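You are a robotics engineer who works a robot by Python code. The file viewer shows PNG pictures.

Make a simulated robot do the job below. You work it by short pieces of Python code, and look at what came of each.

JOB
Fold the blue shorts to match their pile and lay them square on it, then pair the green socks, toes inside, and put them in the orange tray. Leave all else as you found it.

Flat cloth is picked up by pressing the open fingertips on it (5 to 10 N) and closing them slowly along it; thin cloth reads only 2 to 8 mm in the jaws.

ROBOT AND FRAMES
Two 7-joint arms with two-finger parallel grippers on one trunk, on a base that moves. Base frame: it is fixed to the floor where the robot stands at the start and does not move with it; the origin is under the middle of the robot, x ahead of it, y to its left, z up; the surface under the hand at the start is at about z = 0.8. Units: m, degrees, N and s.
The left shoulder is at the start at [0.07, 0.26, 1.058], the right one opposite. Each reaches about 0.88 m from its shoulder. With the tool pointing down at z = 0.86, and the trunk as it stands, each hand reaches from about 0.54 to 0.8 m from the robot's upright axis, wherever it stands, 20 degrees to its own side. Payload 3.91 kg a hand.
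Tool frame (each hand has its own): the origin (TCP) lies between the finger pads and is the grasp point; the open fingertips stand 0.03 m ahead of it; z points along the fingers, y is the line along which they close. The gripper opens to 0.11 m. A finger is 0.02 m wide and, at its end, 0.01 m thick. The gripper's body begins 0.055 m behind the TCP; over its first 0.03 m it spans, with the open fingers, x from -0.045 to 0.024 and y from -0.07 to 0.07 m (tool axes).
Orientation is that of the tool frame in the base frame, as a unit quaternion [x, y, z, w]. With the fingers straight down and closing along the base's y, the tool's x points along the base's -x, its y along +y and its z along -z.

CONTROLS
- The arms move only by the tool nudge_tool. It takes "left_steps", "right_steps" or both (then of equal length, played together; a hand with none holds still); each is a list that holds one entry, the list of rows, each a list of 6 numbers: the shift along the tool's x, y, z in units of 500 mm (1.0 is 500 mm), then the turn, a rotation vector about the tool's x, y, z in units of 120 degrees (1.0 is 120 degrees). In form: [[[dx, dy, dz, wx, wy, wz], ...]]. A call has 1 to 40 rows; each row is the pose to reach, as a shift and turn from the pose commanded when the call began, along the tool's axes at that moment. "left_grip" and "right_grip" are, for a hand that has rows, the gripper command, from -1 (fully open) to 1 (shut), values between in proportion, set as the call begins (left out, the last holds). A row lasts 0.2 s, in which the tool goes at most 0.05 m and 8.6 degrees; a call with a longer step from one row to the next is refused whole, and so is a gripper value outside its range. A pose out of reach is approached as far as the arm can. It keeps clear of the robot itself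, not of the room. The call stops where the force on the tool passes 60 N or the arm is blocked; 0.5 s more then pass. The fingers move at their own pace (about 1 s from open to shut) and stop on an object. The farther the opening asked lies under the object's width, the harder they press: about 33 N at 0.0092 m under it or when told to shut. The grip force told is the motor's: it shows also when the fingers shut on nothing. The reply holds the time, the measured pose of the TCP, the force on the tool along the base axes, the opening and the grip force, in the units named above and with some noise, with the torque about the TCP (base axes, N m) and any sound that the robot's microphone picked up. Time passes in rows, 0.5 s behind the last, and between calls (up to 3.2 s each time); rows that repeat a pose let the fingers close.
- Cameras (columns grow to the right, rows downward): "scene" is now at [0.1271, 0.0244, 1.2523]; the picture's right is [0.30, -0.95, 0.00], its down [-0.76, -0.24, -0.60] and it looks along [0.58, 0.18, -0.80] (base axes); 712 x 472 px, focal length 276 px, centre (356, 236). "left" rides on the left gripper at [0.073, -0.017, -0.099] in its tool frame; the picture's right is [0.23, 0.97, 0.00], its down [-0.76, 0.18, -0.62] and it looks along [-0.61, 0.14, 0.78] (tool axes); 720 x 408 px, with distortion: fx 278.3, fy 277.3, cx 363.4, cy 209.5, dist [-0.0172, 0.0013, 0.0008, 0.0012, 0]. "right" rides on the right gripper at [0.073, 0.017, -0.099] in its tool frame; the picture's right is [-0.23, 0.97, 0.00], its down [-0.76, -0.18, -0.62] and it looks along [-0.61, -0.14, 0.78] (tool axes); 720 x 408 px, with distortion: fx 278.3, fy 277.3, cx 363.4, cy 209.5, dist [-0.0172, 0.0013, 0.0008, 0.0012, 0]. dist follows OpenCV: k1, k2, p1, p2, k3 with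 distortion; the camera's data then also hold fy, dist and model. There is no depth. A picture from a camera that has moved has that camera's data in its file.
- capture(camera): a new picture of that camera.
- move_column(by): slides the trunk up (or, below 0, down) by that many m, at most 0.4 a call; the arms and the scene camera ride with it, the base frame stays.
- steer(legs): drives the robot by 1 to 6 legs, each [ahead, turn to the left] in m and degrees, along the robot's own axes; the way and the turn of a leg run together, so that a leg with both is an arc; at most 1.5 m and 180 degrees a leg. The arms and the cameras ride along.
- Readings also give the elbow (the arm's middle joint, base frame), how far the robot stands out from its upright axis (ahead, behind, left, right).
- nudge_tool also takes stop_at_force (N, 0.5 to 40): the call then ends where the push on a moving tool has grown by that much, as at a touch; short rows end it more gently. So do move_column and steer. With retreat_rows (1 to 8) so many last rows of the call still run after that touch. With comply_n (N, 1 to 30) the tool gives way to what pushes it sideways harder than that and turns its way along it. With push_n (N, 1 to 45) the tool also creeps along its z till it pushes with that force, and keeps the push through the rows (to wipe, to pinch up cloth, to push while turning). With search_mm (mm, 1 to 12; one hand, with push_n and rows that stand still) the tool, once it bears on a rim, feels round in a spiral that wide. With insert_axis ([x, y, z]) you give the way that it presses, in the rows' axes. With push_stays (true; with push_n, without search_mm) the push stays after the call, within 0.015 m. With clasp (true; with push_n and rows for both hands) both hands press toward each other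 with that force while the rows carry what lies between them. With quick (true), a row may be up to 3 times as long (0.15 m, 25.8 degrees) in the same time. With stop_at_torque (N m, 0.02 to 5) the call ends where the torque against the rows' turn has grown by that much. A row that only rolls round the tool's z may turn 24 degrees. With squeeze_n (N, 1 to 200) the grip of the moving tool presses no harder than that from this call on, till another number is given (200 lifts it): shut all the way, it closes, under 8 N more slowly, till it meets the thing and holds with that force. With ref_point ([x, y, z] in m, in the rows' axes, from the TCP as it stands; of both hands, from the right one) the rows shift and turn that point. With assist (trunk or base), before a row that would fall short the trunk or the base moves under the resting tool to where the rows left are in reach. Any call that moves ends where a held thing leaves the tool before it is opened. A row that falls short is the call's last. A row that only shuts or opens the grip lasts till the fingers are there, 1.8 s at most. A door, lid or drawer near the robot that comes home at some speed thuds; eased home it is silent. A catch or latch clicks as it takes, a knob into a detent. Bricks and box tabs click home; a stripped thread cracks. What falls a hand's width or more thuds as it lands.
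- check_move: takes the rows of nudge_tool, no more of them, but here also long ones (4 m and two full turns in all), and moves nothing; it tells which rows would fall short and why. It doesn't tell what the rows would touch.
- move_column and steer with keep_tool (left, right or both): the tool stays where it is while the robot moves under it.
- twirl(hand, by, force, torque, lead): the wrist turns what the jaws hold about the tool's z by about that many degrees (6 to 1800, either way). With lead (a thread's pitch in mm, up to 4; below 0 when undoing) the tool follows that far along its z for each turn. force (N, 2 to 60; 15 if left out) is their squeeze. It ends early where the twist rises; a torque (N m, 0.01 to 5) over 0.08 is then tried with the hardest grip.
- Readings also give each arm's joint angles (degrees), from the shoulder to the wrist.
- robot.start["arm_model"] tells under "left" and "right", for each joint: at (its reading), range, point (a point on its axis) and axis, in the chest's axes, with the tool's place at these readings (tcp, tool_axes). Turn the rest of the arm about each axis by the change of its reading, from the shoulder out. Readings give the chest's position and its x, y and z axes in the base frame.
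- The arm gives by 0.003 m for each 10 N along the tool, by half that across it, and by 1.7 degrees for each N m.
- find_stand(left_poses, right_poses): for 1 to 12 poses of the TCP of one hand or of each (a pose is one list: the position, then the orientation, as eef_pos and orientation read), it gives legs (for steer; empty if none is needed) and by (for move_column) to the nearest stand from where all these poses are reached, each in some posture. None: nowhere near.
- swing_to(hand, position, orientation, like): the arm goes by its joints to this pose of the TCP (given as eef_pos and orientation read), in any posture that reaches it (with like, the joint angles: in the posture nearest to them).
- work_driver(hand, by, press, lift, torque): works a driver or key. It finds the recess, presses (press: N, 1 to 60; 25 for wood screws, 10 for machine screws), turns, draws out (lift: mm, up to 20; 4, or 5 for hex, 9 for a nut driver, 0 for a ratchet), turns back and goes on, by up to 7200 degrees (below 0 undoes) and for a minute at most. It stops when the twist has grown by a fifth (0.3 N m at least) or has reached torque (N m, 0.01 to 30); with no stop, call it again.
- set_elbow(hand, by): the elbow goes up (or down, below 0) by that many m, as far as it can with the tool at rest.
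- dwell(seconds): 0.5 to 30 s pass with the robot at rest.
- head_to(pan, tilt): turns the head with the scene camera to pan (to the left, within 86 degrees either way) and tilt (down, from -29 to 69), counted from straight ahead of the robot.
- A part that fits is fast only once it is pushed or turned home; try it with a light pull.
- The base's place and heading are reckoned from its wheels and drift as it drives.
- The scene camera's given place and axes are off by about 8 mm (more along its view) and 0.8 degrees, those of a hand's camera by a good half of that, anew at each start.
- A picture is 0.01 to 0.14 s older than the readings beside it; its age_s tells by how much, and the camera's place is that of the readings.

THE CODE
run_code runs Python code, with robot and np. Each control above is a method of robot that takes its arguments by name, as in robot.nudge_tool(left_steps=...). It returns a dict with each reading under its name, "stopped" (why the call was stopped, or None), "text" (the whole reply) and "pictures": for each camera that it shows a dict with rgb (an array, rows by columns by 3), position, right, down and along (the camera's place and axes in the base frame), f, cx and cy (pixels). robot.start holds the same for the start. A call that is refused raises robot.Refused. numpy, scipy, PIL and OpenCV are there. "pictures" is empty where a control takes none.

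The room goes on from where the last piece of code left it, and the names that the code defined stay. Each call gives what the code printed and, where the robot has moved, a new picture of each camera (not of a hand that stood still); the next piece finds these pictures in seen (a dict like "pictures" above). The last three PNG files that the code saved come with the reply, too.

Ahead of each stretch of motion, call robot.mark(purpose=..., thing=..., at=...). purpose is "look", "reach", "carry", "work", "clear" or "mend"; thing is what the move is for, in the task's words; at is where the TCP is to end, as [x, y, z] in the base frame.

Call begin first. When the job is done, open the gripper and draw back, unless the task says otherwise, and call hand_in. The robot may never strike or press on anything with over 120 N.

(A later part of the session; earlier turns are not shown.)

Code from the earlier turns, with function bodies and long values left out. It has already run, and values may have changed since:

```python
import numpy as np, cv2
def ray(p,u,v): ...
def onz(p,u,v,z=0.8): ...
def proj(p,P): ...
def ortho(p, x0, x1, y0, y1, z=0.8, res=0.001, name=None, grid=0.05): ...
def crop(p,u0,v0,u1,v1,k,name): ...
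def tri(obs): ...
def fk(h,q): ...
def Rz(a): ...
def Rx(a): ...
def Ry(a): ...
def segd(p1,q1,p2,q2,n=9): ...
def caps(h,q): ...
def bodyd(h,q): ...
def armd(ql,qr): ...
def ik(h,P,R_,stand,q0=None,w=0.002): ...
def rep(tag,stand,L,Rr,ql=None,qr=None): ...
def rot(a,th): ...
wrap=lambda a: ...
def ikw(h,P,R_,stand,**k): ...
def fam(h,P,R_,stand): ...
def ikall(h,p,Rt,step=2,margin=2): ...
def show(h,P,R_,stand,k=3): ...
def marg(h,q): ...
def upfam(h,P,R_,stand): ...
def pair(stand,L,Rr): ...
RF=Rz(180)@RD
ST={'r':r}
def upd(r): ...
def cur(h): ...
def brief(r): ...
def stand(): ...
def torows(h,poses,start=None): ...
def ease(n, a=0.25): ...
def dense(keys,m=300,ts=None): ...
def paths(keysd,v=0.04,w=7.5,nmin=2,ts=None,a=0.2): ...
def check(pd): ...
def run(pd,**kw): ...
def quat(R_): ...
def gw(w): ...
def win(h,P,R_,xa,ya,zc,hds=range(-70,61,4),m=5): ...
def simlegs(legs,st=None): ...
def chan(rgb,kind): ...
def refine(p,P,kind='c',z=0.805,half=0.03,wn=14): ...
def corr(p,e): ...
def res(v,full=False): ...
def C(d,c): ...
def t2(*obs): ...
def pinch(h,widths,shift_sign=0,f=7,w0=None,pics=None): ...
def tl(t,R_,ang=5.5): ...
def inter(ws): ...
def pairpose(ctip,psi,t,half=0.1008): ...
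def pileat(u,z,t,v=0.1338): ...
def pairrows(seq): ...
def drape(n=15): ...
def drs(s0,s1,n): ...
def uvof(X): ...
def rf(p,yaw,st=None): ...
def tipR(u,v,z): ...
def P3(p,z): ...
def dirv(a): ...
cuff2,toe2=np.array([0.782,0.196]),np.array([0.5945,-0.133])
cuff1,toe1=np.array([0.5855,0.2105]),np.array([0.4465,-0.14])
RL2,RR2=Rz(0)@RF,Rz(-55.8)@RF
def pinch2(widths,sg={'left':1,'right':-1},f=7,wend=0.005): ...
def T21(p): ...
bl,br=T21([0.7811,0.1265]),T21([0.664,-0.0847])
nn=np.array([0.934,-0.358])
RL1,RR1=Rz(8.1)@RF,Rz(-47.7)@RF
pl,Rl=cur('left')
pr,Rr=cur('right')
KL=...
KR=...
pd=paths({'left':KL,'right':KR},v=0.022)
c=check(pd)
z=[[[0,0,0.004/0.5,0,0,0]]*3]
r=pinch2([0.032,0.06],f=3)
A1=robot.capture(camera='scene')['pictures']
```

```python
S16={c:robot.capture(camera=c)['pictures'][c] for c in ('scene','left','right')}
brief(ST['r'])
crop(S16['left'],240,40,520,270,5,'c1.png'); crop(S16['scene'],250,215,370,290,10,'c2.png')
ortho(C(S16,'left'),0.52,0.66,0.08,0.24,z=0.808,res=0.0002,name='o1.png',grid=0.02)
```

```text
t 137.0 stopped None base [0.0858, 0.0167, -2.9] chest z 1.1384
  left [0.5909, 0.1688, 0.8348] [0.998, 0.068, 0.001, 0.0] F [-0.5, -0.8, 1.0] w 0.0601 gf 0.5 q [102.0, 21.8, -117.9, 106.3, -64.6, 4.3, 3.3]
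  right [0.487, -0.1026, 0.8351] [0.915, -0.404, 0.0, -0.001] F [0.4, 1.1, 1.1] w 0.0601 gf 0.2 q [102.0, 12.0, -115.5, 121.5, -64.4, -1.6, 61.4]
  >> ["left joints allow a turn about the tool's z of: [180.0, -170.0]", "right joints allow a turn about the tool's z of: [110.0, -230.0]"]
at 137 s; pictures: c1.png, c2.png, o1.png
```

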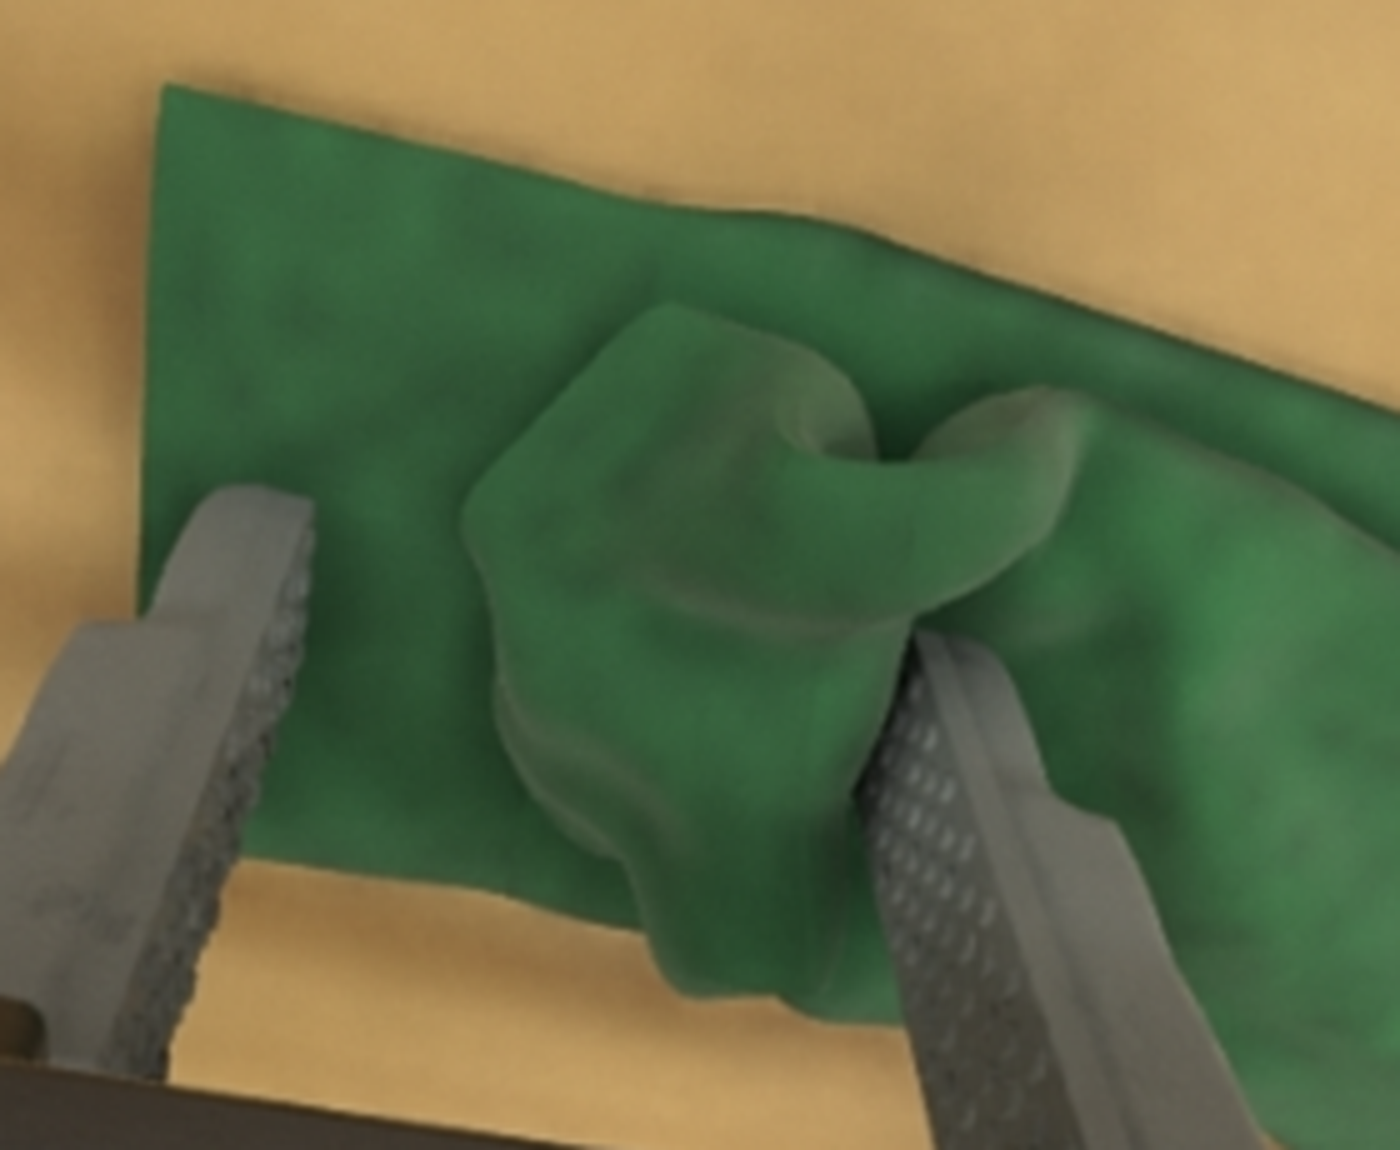

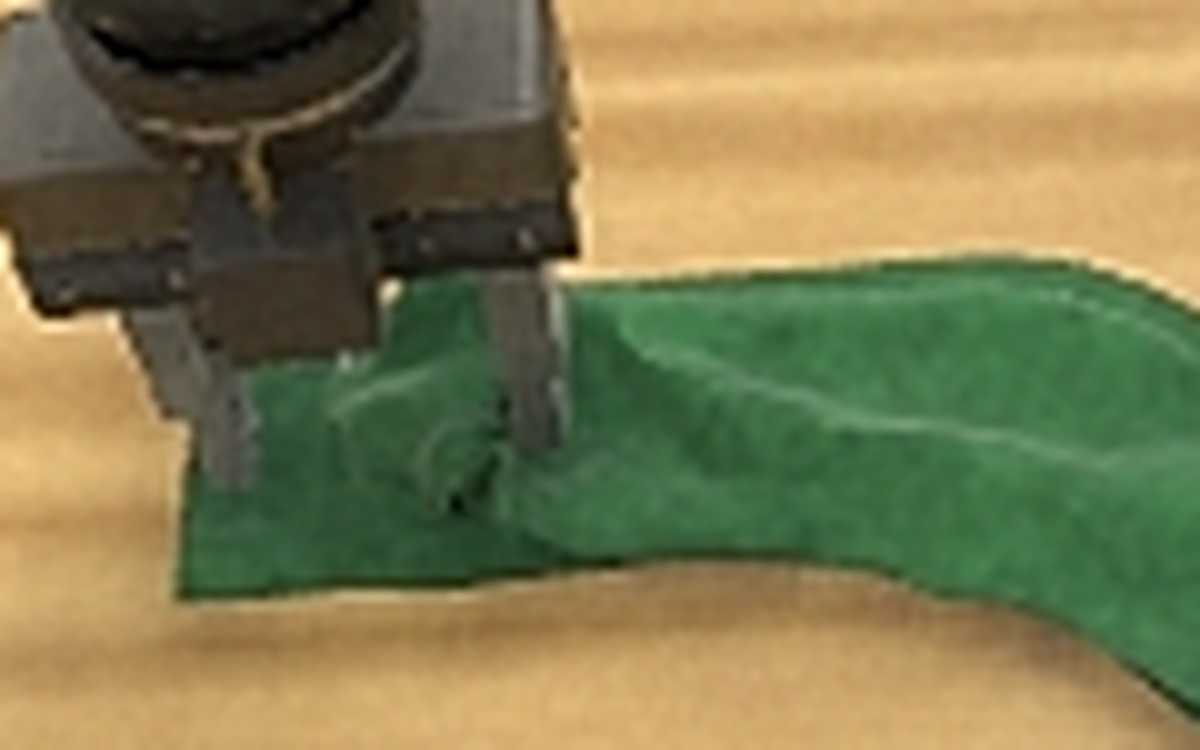

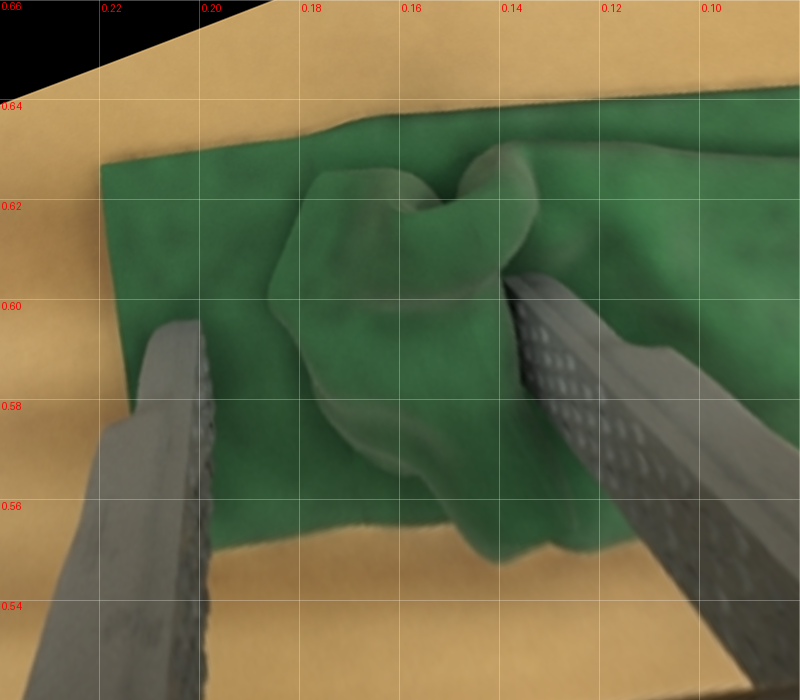

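```python
robot.mark(purpose='work',thing='green socks',at=[0.507,-0.085,0.834])
z=[[[0]*6]*3]
r=upd(robot.nudge_tool(left_steps=z,right_steps=z,push_n=8)); print([(r[h+'_eef_pos'],r[h+'_contact_force']) for h in ('left','right')])
r=pinch2([0.033,0.0],f=8,wend=0.009)
```

```text
[([0.5908, 0.1686, 0.8336], [-0.5, -1.1, 6.3]), ([0.4871, -0.1024, 0.8337], [0.0, 1.6, 8.4])]
139.2 [([0.5923, 0.1558, 0.8337], [-0.8, 1.8, 6.5], 0.033, 0.1), ([0.4965, -0.0932, 0.8339], [0.0, -0.5, 7.5], 0.0327, 0.4)] None
140.6 [([0.5938, 0.1434, 0.8338], [-0.4, -0.5, 8.2], 0.0089, 32.8), ([0.5054, -0.0856, 0.834], [-0.8, -0.4, 7.8], 0.0063, 12.8)] None
at 141 s; pictures: scene, right, left
```

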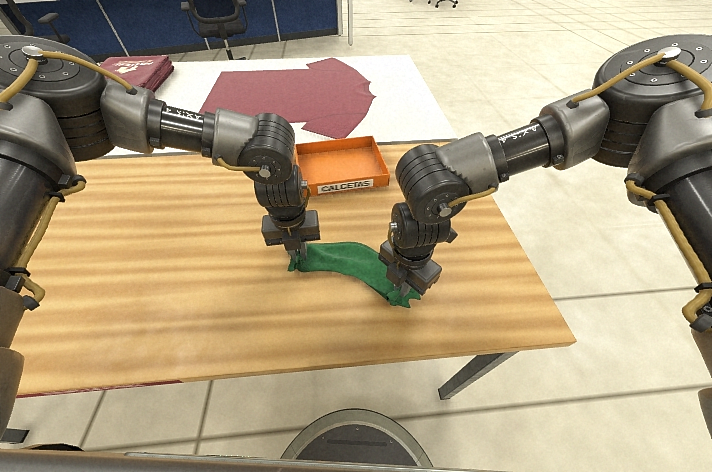

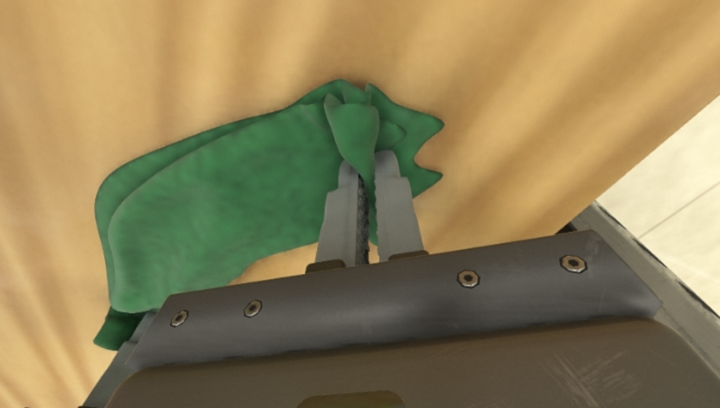

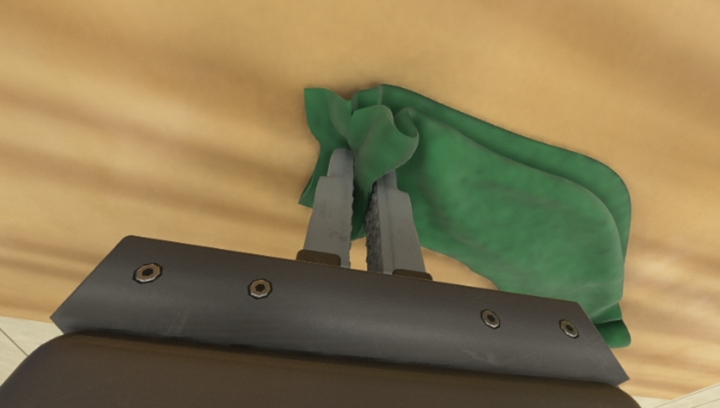

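```python
def tip(p,yaw,t):
    R_=Rz(yaw)@Rx(t)@RF; return (np.array(p,float)-0.03*R_[:,2],R_)
KR=[tip([0.516,-0.075,0.833],-46,2),tip([0.539,-0.051,0.857],-38,6),tip([0.562,-0.017,0.853],-28,11),tip([0.574,0.006,0.826],-21,15)]
KL=[tip([0.594,0.144,0.811],8,-8),tip([0.594,0.144,0.816],8,-18),tip([0.594,0.144,0.818],8,-27),tip([0.594,0.144,0.818],8,-34)]
pd=paths({'left':KL,'right':KR},v=0.018,w=5,ts=[0,1,2,3,4])
c=check(pd)
if 'every row' in c['text']:
    robot.mark(purpose='work',thing='green socks',at=[float(x) for x in KR[-1][0]])
    r=run(pd)
    A1=robot.capture(camera='scene')['pictures']; crop(A1['scene'],270,200,410,310,9,'c1.png')
```

```text
check 11 rows: every row is in reach
t 147.1 stopped None base [0.0858, 0.0167, -2.9] chest z 1.1388
  left [0.5921, 0.1602, 0.8389] [0.955, 0.067, 0.02, 0.287] F [-0.4, 0.2, -0.5] w 0.0082 gf 32.9 q [91.2, 44.4, -109.2, 112.4, -39.9, 1.6, -13.6]
  right [0.572, -0.0014, 0.8519] [0.975, -0.182, 0.024, -0.128] F [-0.3, -0.1, 0.5] w 0.0062 gf 12.7 q [100.6, 7.2, -112.5, 103.2, -53.5, -0.4, 24.0]
  >> ["left joints allow a turn about the tool's z of: [160.0, -190.0]", "right joints allow a turn about the tool's z of: [150.0, -210.0]"]
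at 147 s; pictures: scene, right, left, c1.png
```

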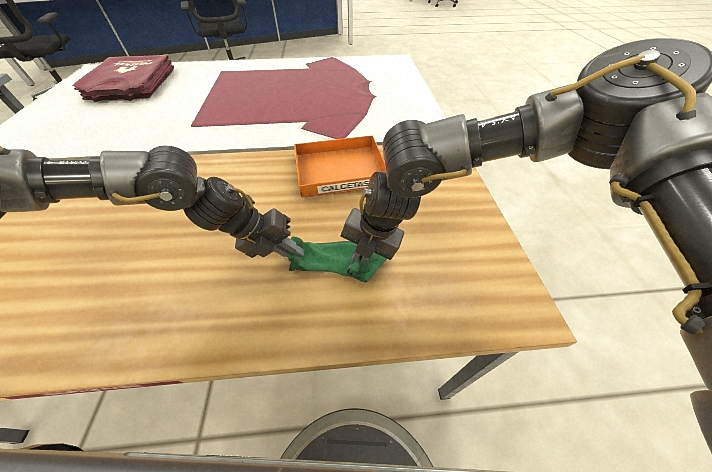

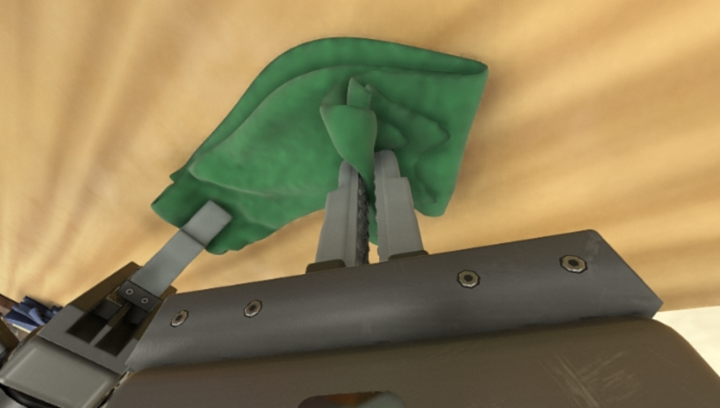

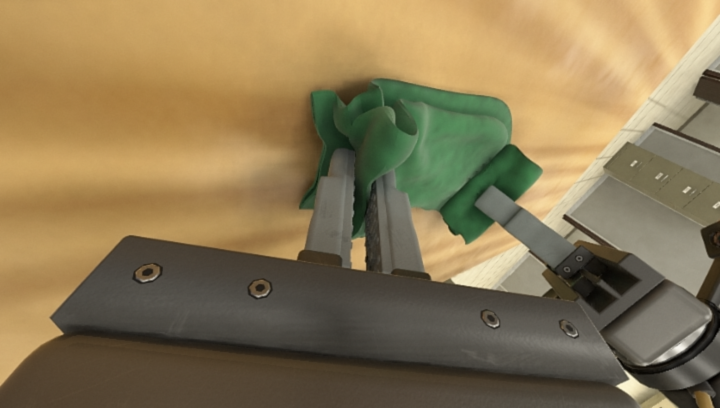

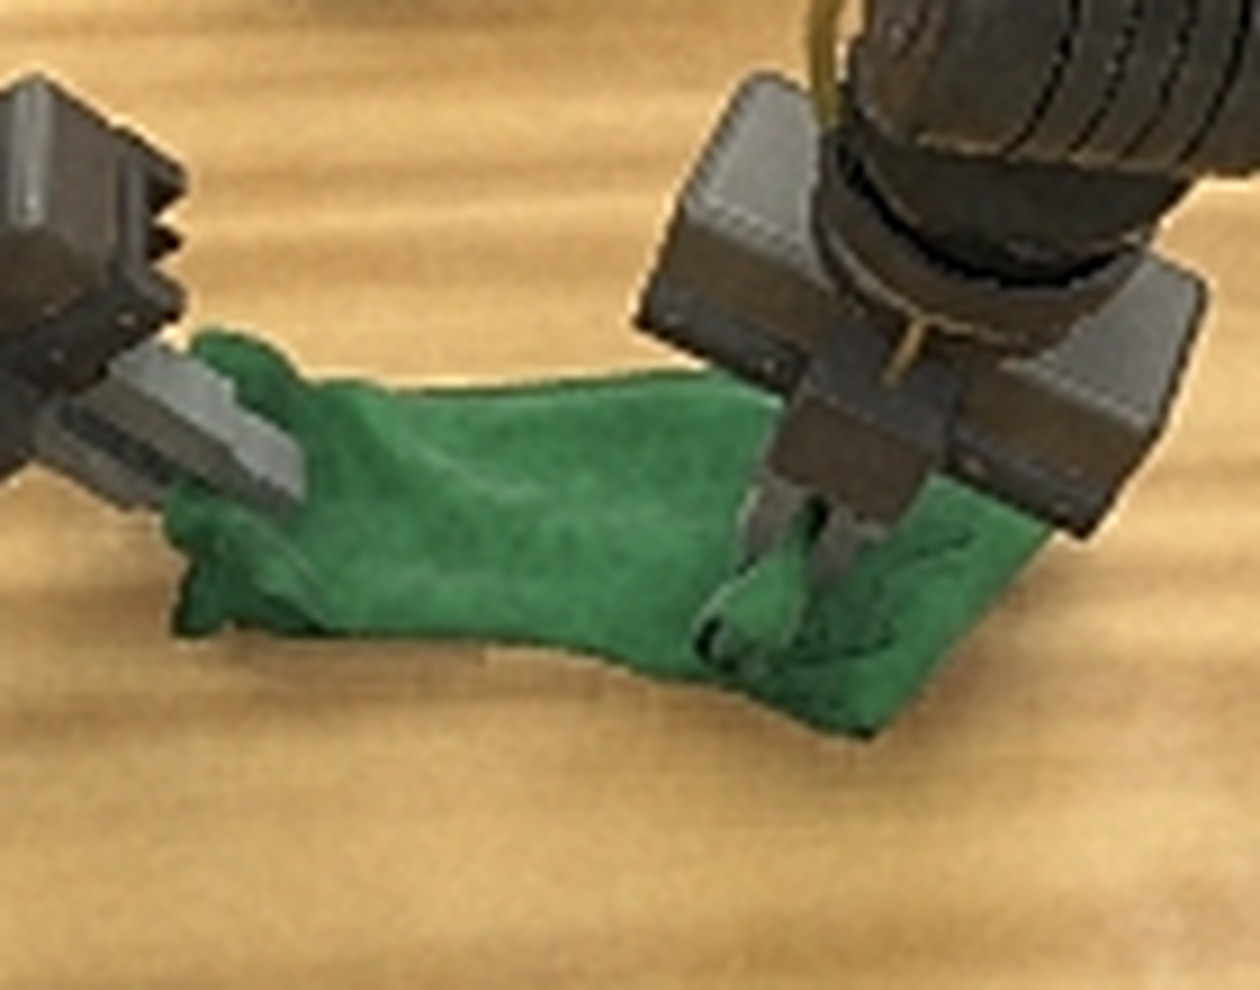

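```python
def outer(p,yaw,t,w,sg=1):
    R_=Rz(yaw)@Rx(t)@RF; return (np.array(p,float)-0.03*R_[:,2]-sg*w/2*R_[:,1],R_)
d70=np.r_[dirv(71),0]; F0=np.array([0.573,0.003,0])
robot.mark(purpose='work',thing='green socks',at=[0.59,0.06,0.85])
rows=[outer(F0+[0,0,0.8175],-21,15,0.014),outer(F0+0.002*d70+[0,0,0.8165],-21,16,0.03)]
for s_,t_,z_ in ((0.012,17,0.8165),(0.023,19,0.816),(0.034,21,0.8155),(0.045,23,0.8155),(0.054,25,0.817),(0.059,25,0.828),(0.057,24,0.848)):
    rows.append(outer(F0+s_*d70+[0,0,z_],-20,t_,0.035))
P_,R_=dense([rows[-1],(np.array([0.57,0.0,0.92]),Rz(-22)@Rx(18)@RF),(np.array([0.53,-0.17,0.95]),Rz(-25)@Rx(5)@RF)],m=8)
rows+=list(zip(P_[1:],R_.as_matrix()[1:]))
pd={'right':rows}
c=check(pd)
if 'every row' in c['text']:
    r=run(pd,right_grip=gw(0.035))
    A1=robot.capture(camera='scene')['pictures']; crop(A1['scene'],270,200,410,310,9,'c1.png')
    im=ortho(C(A1,'scene'),0.48,0.70,-0.12,0.22,z=0.812,res=0.0003,name='o1.png',grid=0.02)
```

```text
check 16 rows: every row is in reach
t 150.9 stopped None base [0.0858, 0.0167, -2.9] chest z 1.138
  left [0.5923, 0.1614, 0.8385] [0.955, 0.067, 0.02, 0.288] F [-0.3, 0.3, -0.4] w 0.0082 gf 33.0 q [91.3, 44.4, -109.2, 112.5, -40.0, 1.6, -13.5]
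  right [0.5297, -0.1692, 0.9496] [0.975, -0.216, 0.009, -0.044] F [0.0, 0.0, 0.1] w 0.0352 gf 0.0 q [116.3, 27.9, -111.8, 122.4, -65.4, 12.7, 26.1]
  >> ["right joints allow a turn about the tool's z of: [140.0, -200.0]"]
at 151 s; pictures: scene, right, c1.png, o1.png
```

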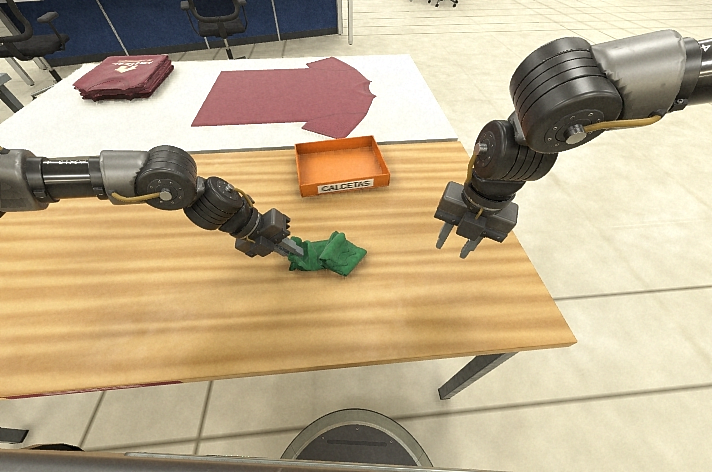

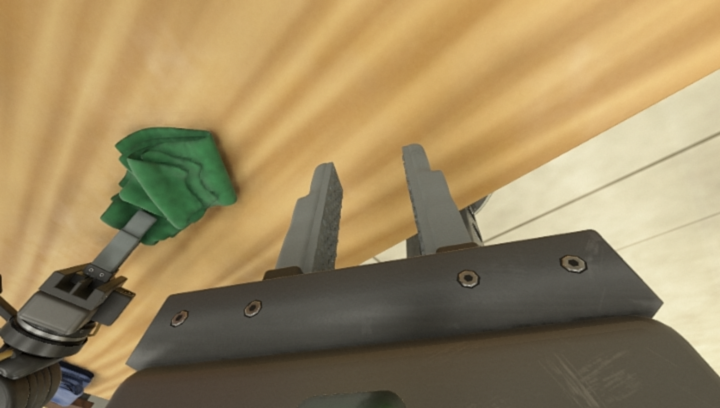

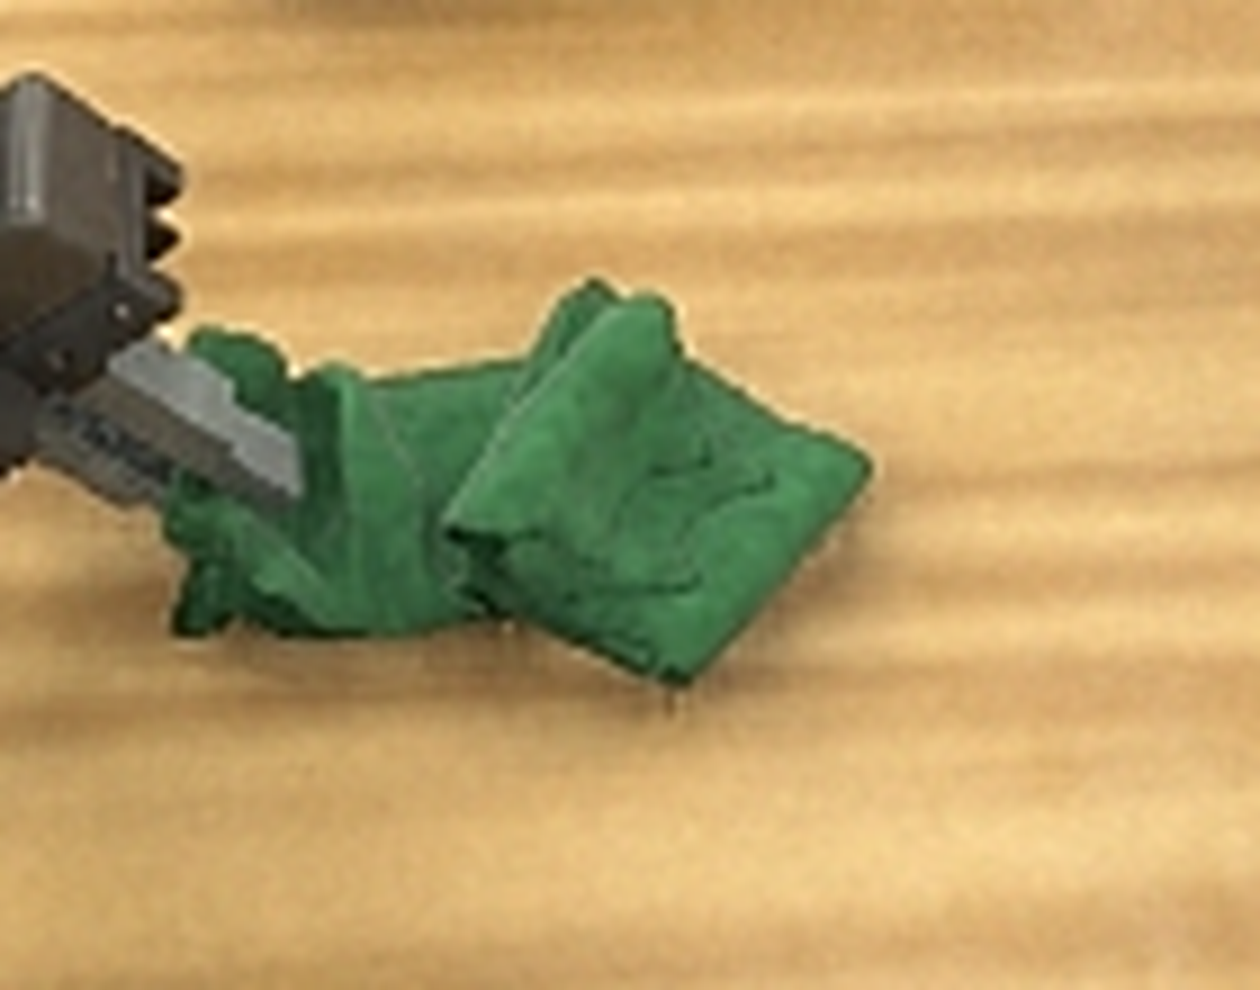

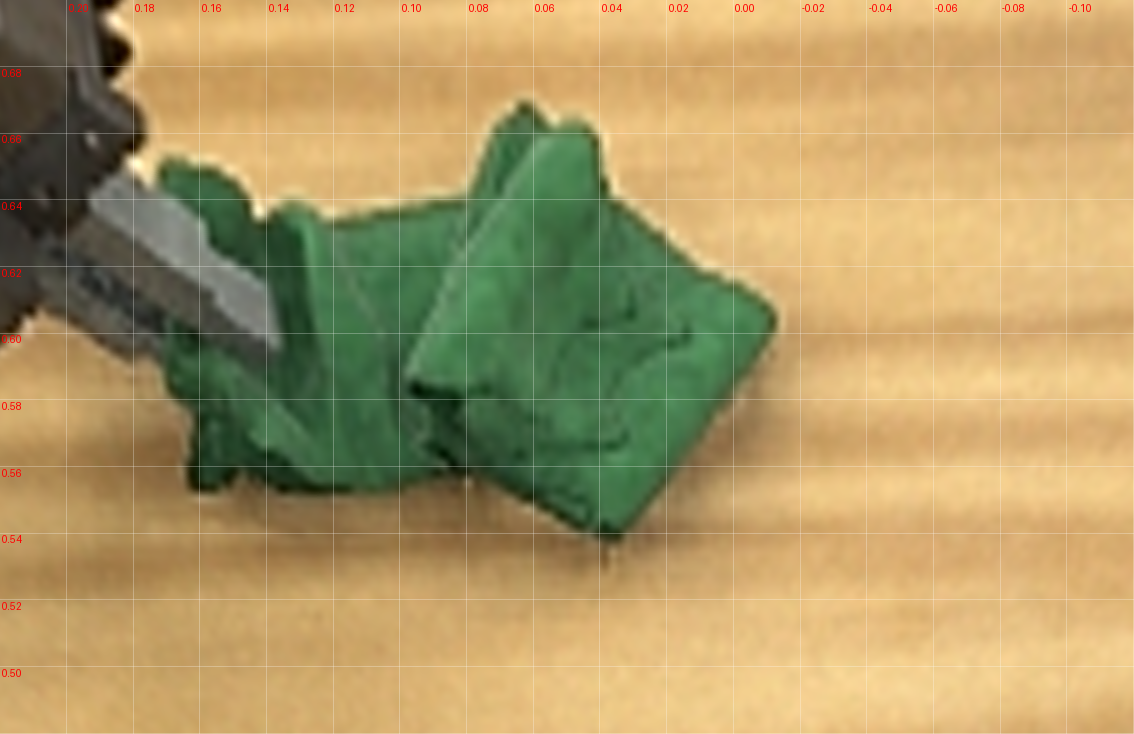

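```python
S17={c:robot.capture(camera=c)['pictures'][c] for c in ('scene','left','right')}
crop(S17['right'],85,110,255,260,7,'c1.png'); crop(S17['left'],280,50,580,280,4,'c2.png')
s,l,rr=C(S17,'scene'),C(S17,'left'),C(S17,'right')
ortho(rr,0.48,0.70,-0.08,0.22,z=0.82,res=0.0003,name='o1.png',grid=0.02)
```

```text
at 151 s; pictures: c1.png, c2.png, o1.png
```

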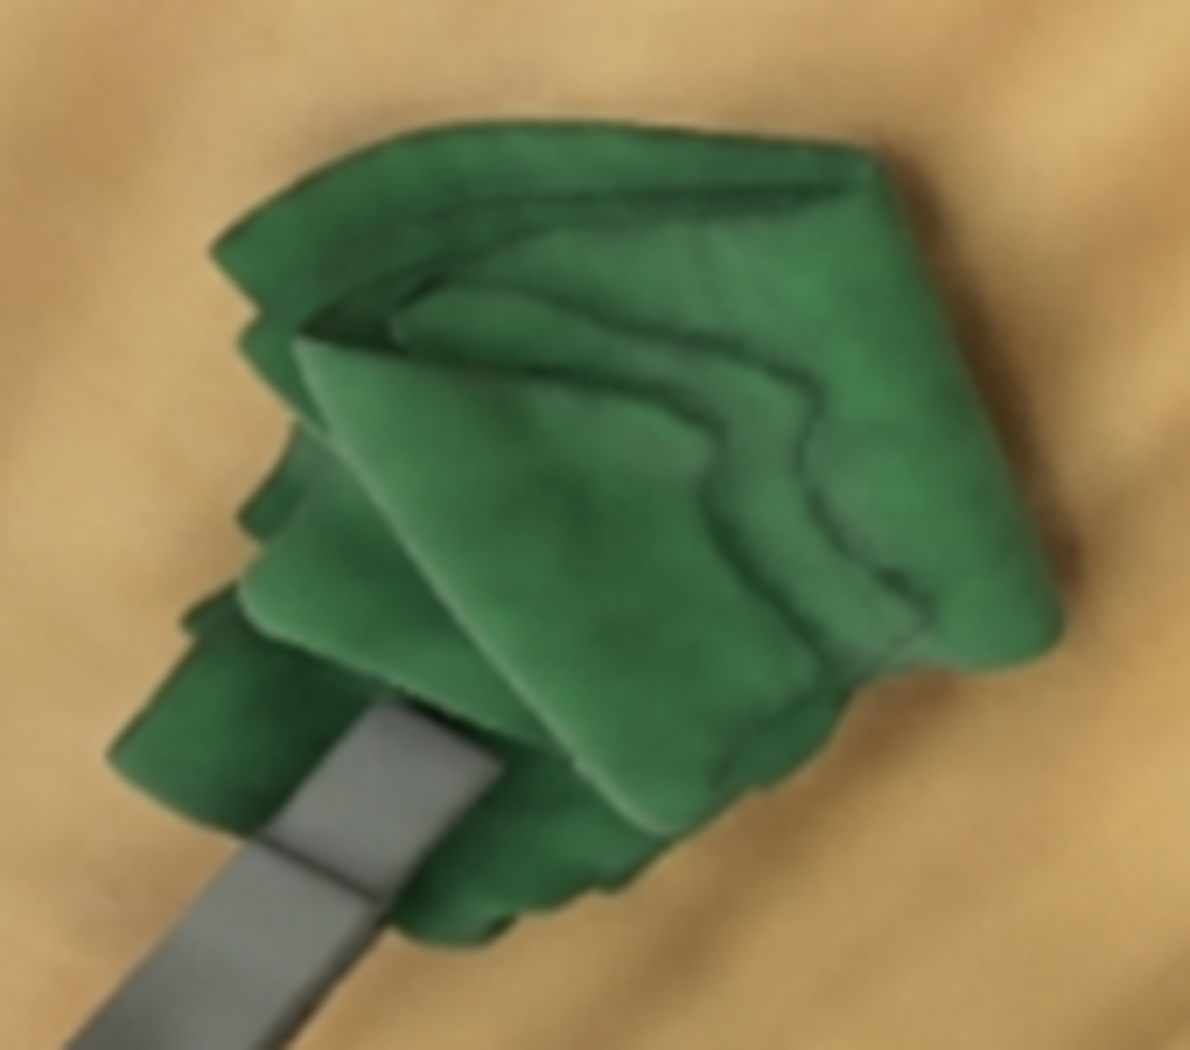

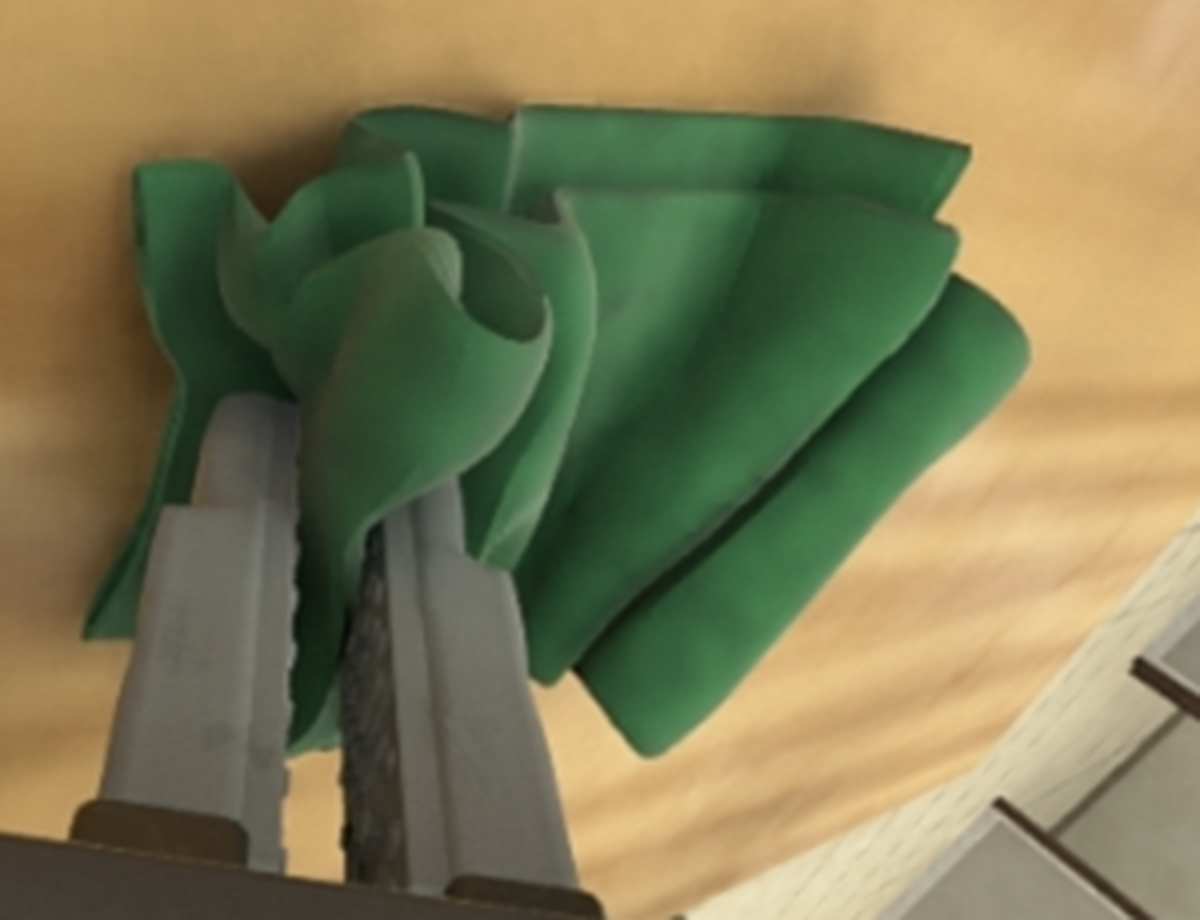

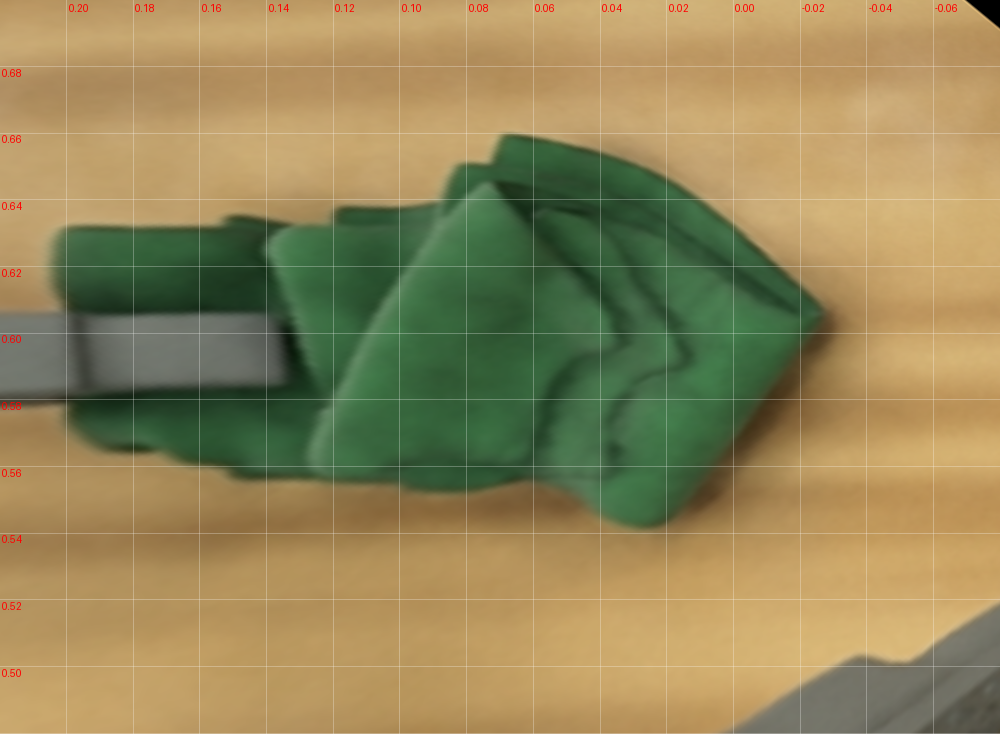

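```python
KL=[tip([0.592,0.172,0.832],8,-31),tip([0.591,0.186,0.858],7,-26),tip([0.592,0.172,0.885],5,-18)]
pd=paths({'left':KL},v=0.016,w=5)
n=len(pd['left']); P_,R_=dense([cur('right'),(np.array([0.55,-0.27,0.97]),Rz(-25)@RF)],m=101); ii=(ease(n)*100).round().astype(int)
pd['right']=list(zip(P_[ii],R_.as_matrix()[ii]))
c=check(pd)
if 'every row' in c['text']:
    robot.mark(purpose='work',thing='green socks',at=[float(x) for x in KL[-1][0]])
    r=run(pd)
    A1=robot.capture(camera='scene')['pictures']; crop(A1['scene'],250,190,390,300,9,'c1.png')
    im=ortho(C(A1,'scene'),0.48,0.70,-0.08,0.26,z=0.815,res=0.0003,name='o1.png',grid=0.02)
```

```text
check 8 rows: every row is in reach
t 153.1 stopped None base [0.0858, 0.0167, -2.9] chest z 1.1375
  left [0.5909, 0.1812, 0.914] [0.986, 0.046, 0.007, 0.159] F [-0.4, 0.2, -0.6] w 0.0081 gf 32.7 q [106.7, 38.3, -109.9, 114.1, -57.7, 10.1, -4.5]
  right [0.5504, -0.2701, 0.9704] [0.976, -0.216, 0.001, -0.001] F [0.2, -0.2, -0.1] w 0.0352 gf 0.0 q [121.2, 36.8, -117.2, 116.2, -72.3, 18.5, 8.7]
  >> ["left joints allow a turn about the tool's z of: [170.0, -180.0]", "right joints allow a turn about the tool's z of: [160.0, -180.0]"]
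at 153 s; pictures: scene, right, left, c1.png, o1.png
```

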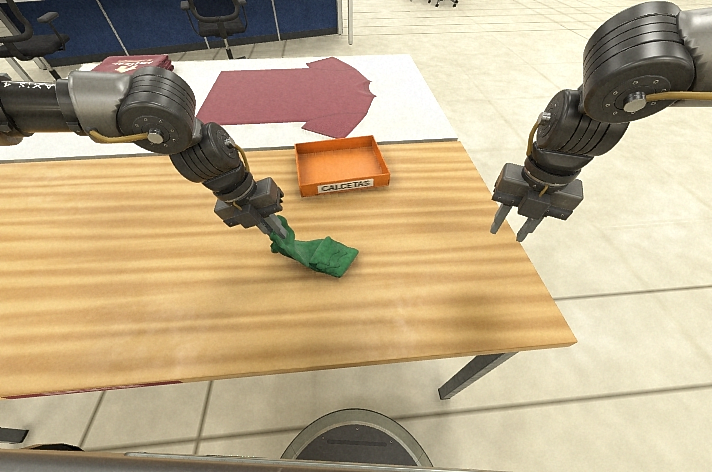

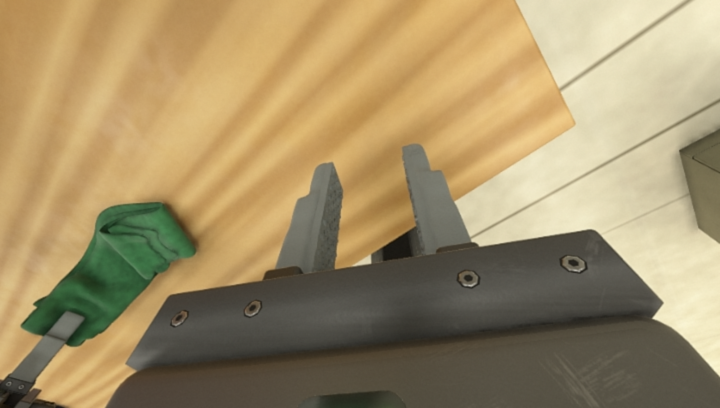

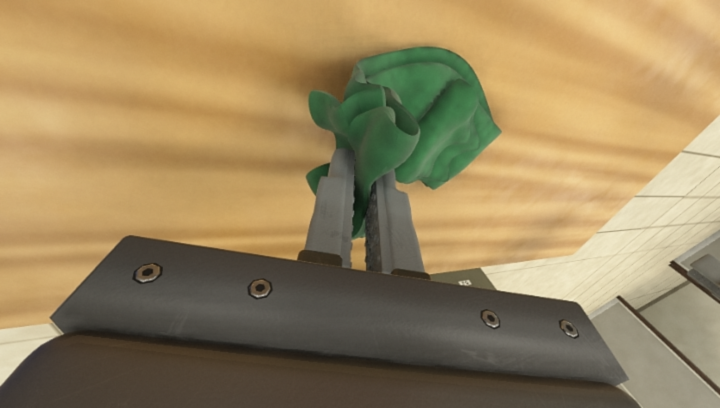

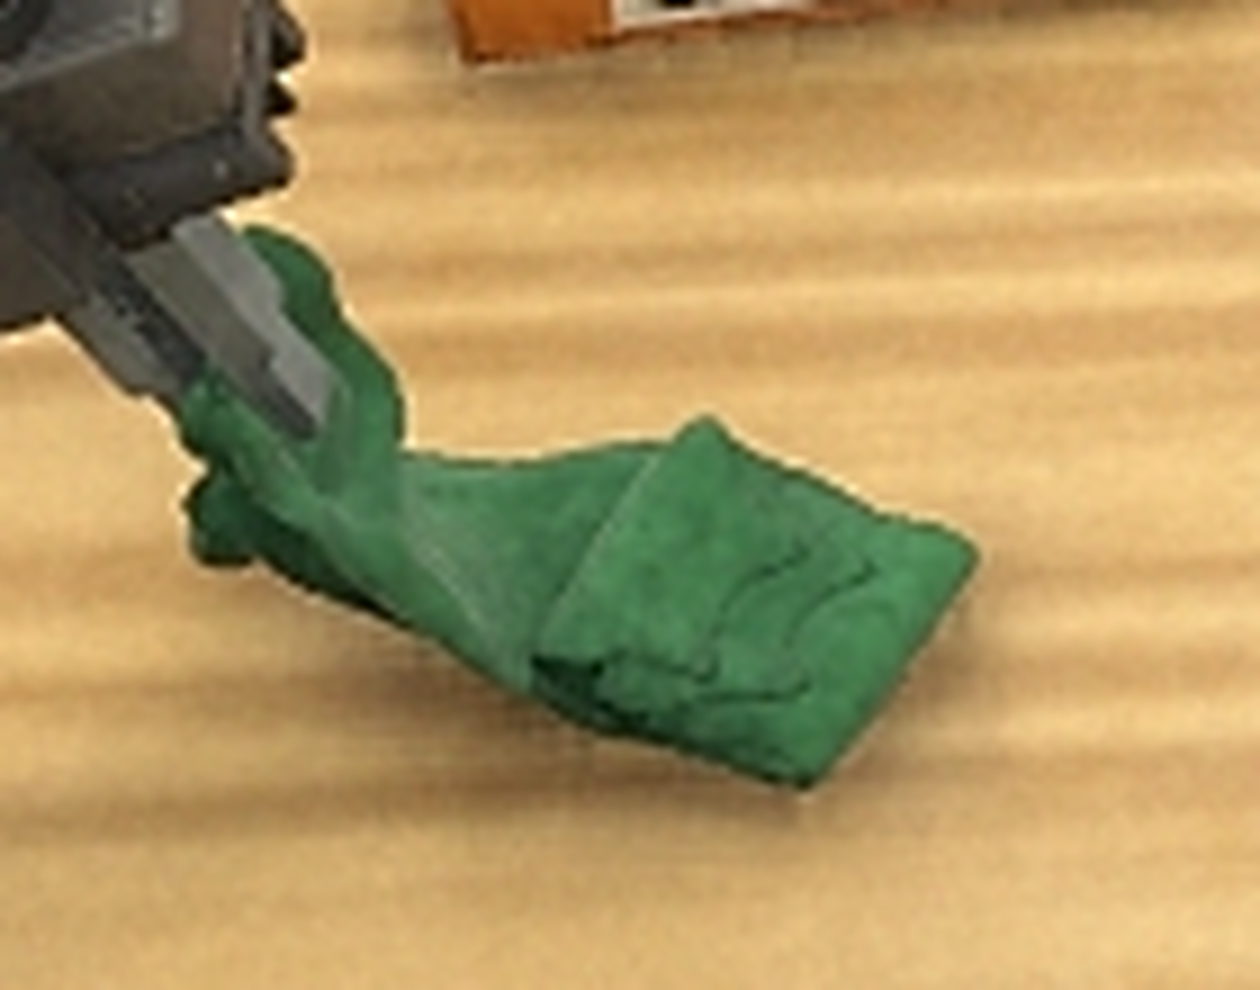

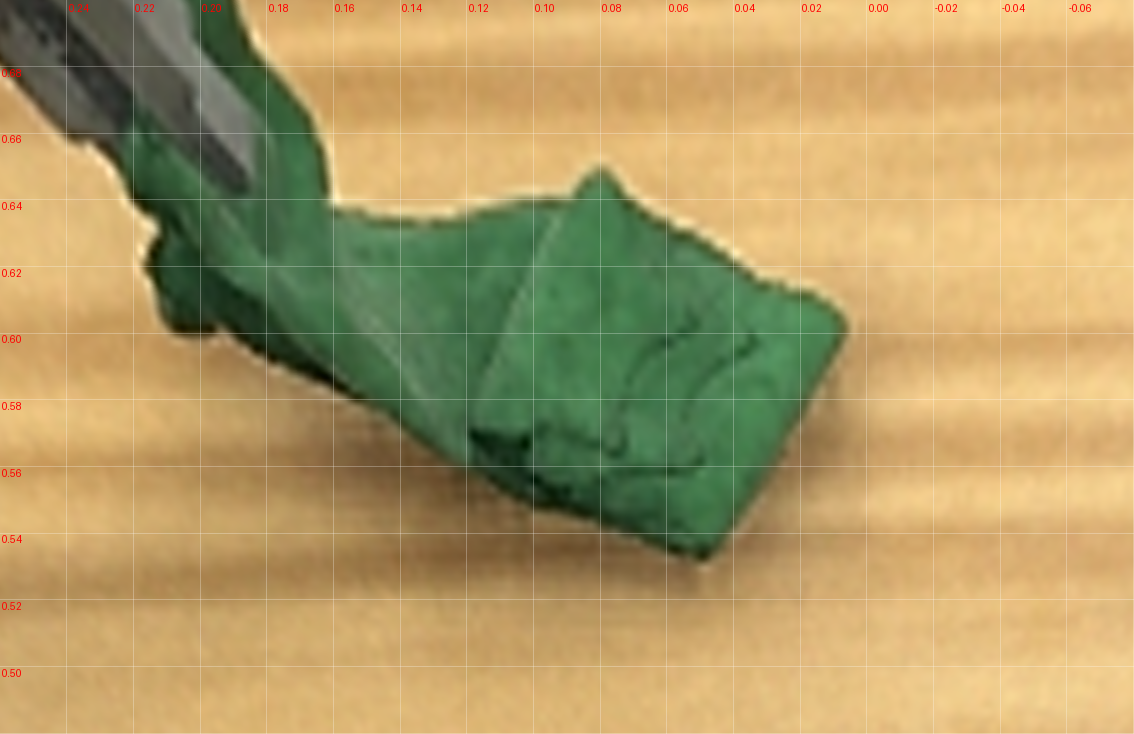

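```python
KL=[tip([0.596,0.125,0.906],-2,-10),tip([0.588,0.076,0.896],-11,-2),tip([0.575,0.045,0.866],-19,3),tip([0.569,0.033,0.841],-22,4)]
pd=paths({'left':KL},v=0.02,w=5)
c=check(pd)
if 'every row' in c['text']:
    robot.mark(purpose='work',thing='green socks',at=[float(x) for x in KL[-1][0]])
    r=run(pd)
    A1={c:robot.capture(camera=c)['pictures'][c] for c in ('scene','right')}; crop(A1['scene'],270,200,410,310,9,'c1.png'); crop(A1['right'],40,160,260,330,6,'c2.png')
```

```text
check 12 rows: every row is in reach
t 156.0 stopped None base [0.0858, 0.0167, -2.9] chest z 1.1376
  left [0.5674, 0.031, 0.87] [0.981, -0.192, 0.006, -0.035] F [-0.1, 0.6, -0.1] w 0.0079 gf 31.8 q [106.2, -0.1, -114.7, 98.9, -67.3, 11.6, -11.9]
  right [0.5504, -0.2704, 0.9702] [0.976, -0.216, 0.001, -0.001] F [0.2, -0.1, 0.0] w 0.0352 gf 0.0 q [121.1, 36.7, -117.3, 116.3, -72.2, 18.5, 8.7]
  >> ["left joints allow a turn about the tool's z of: [170.0, -180.0]"]
at 156 s; pictures: scene, left, c1.png, c2.png
```

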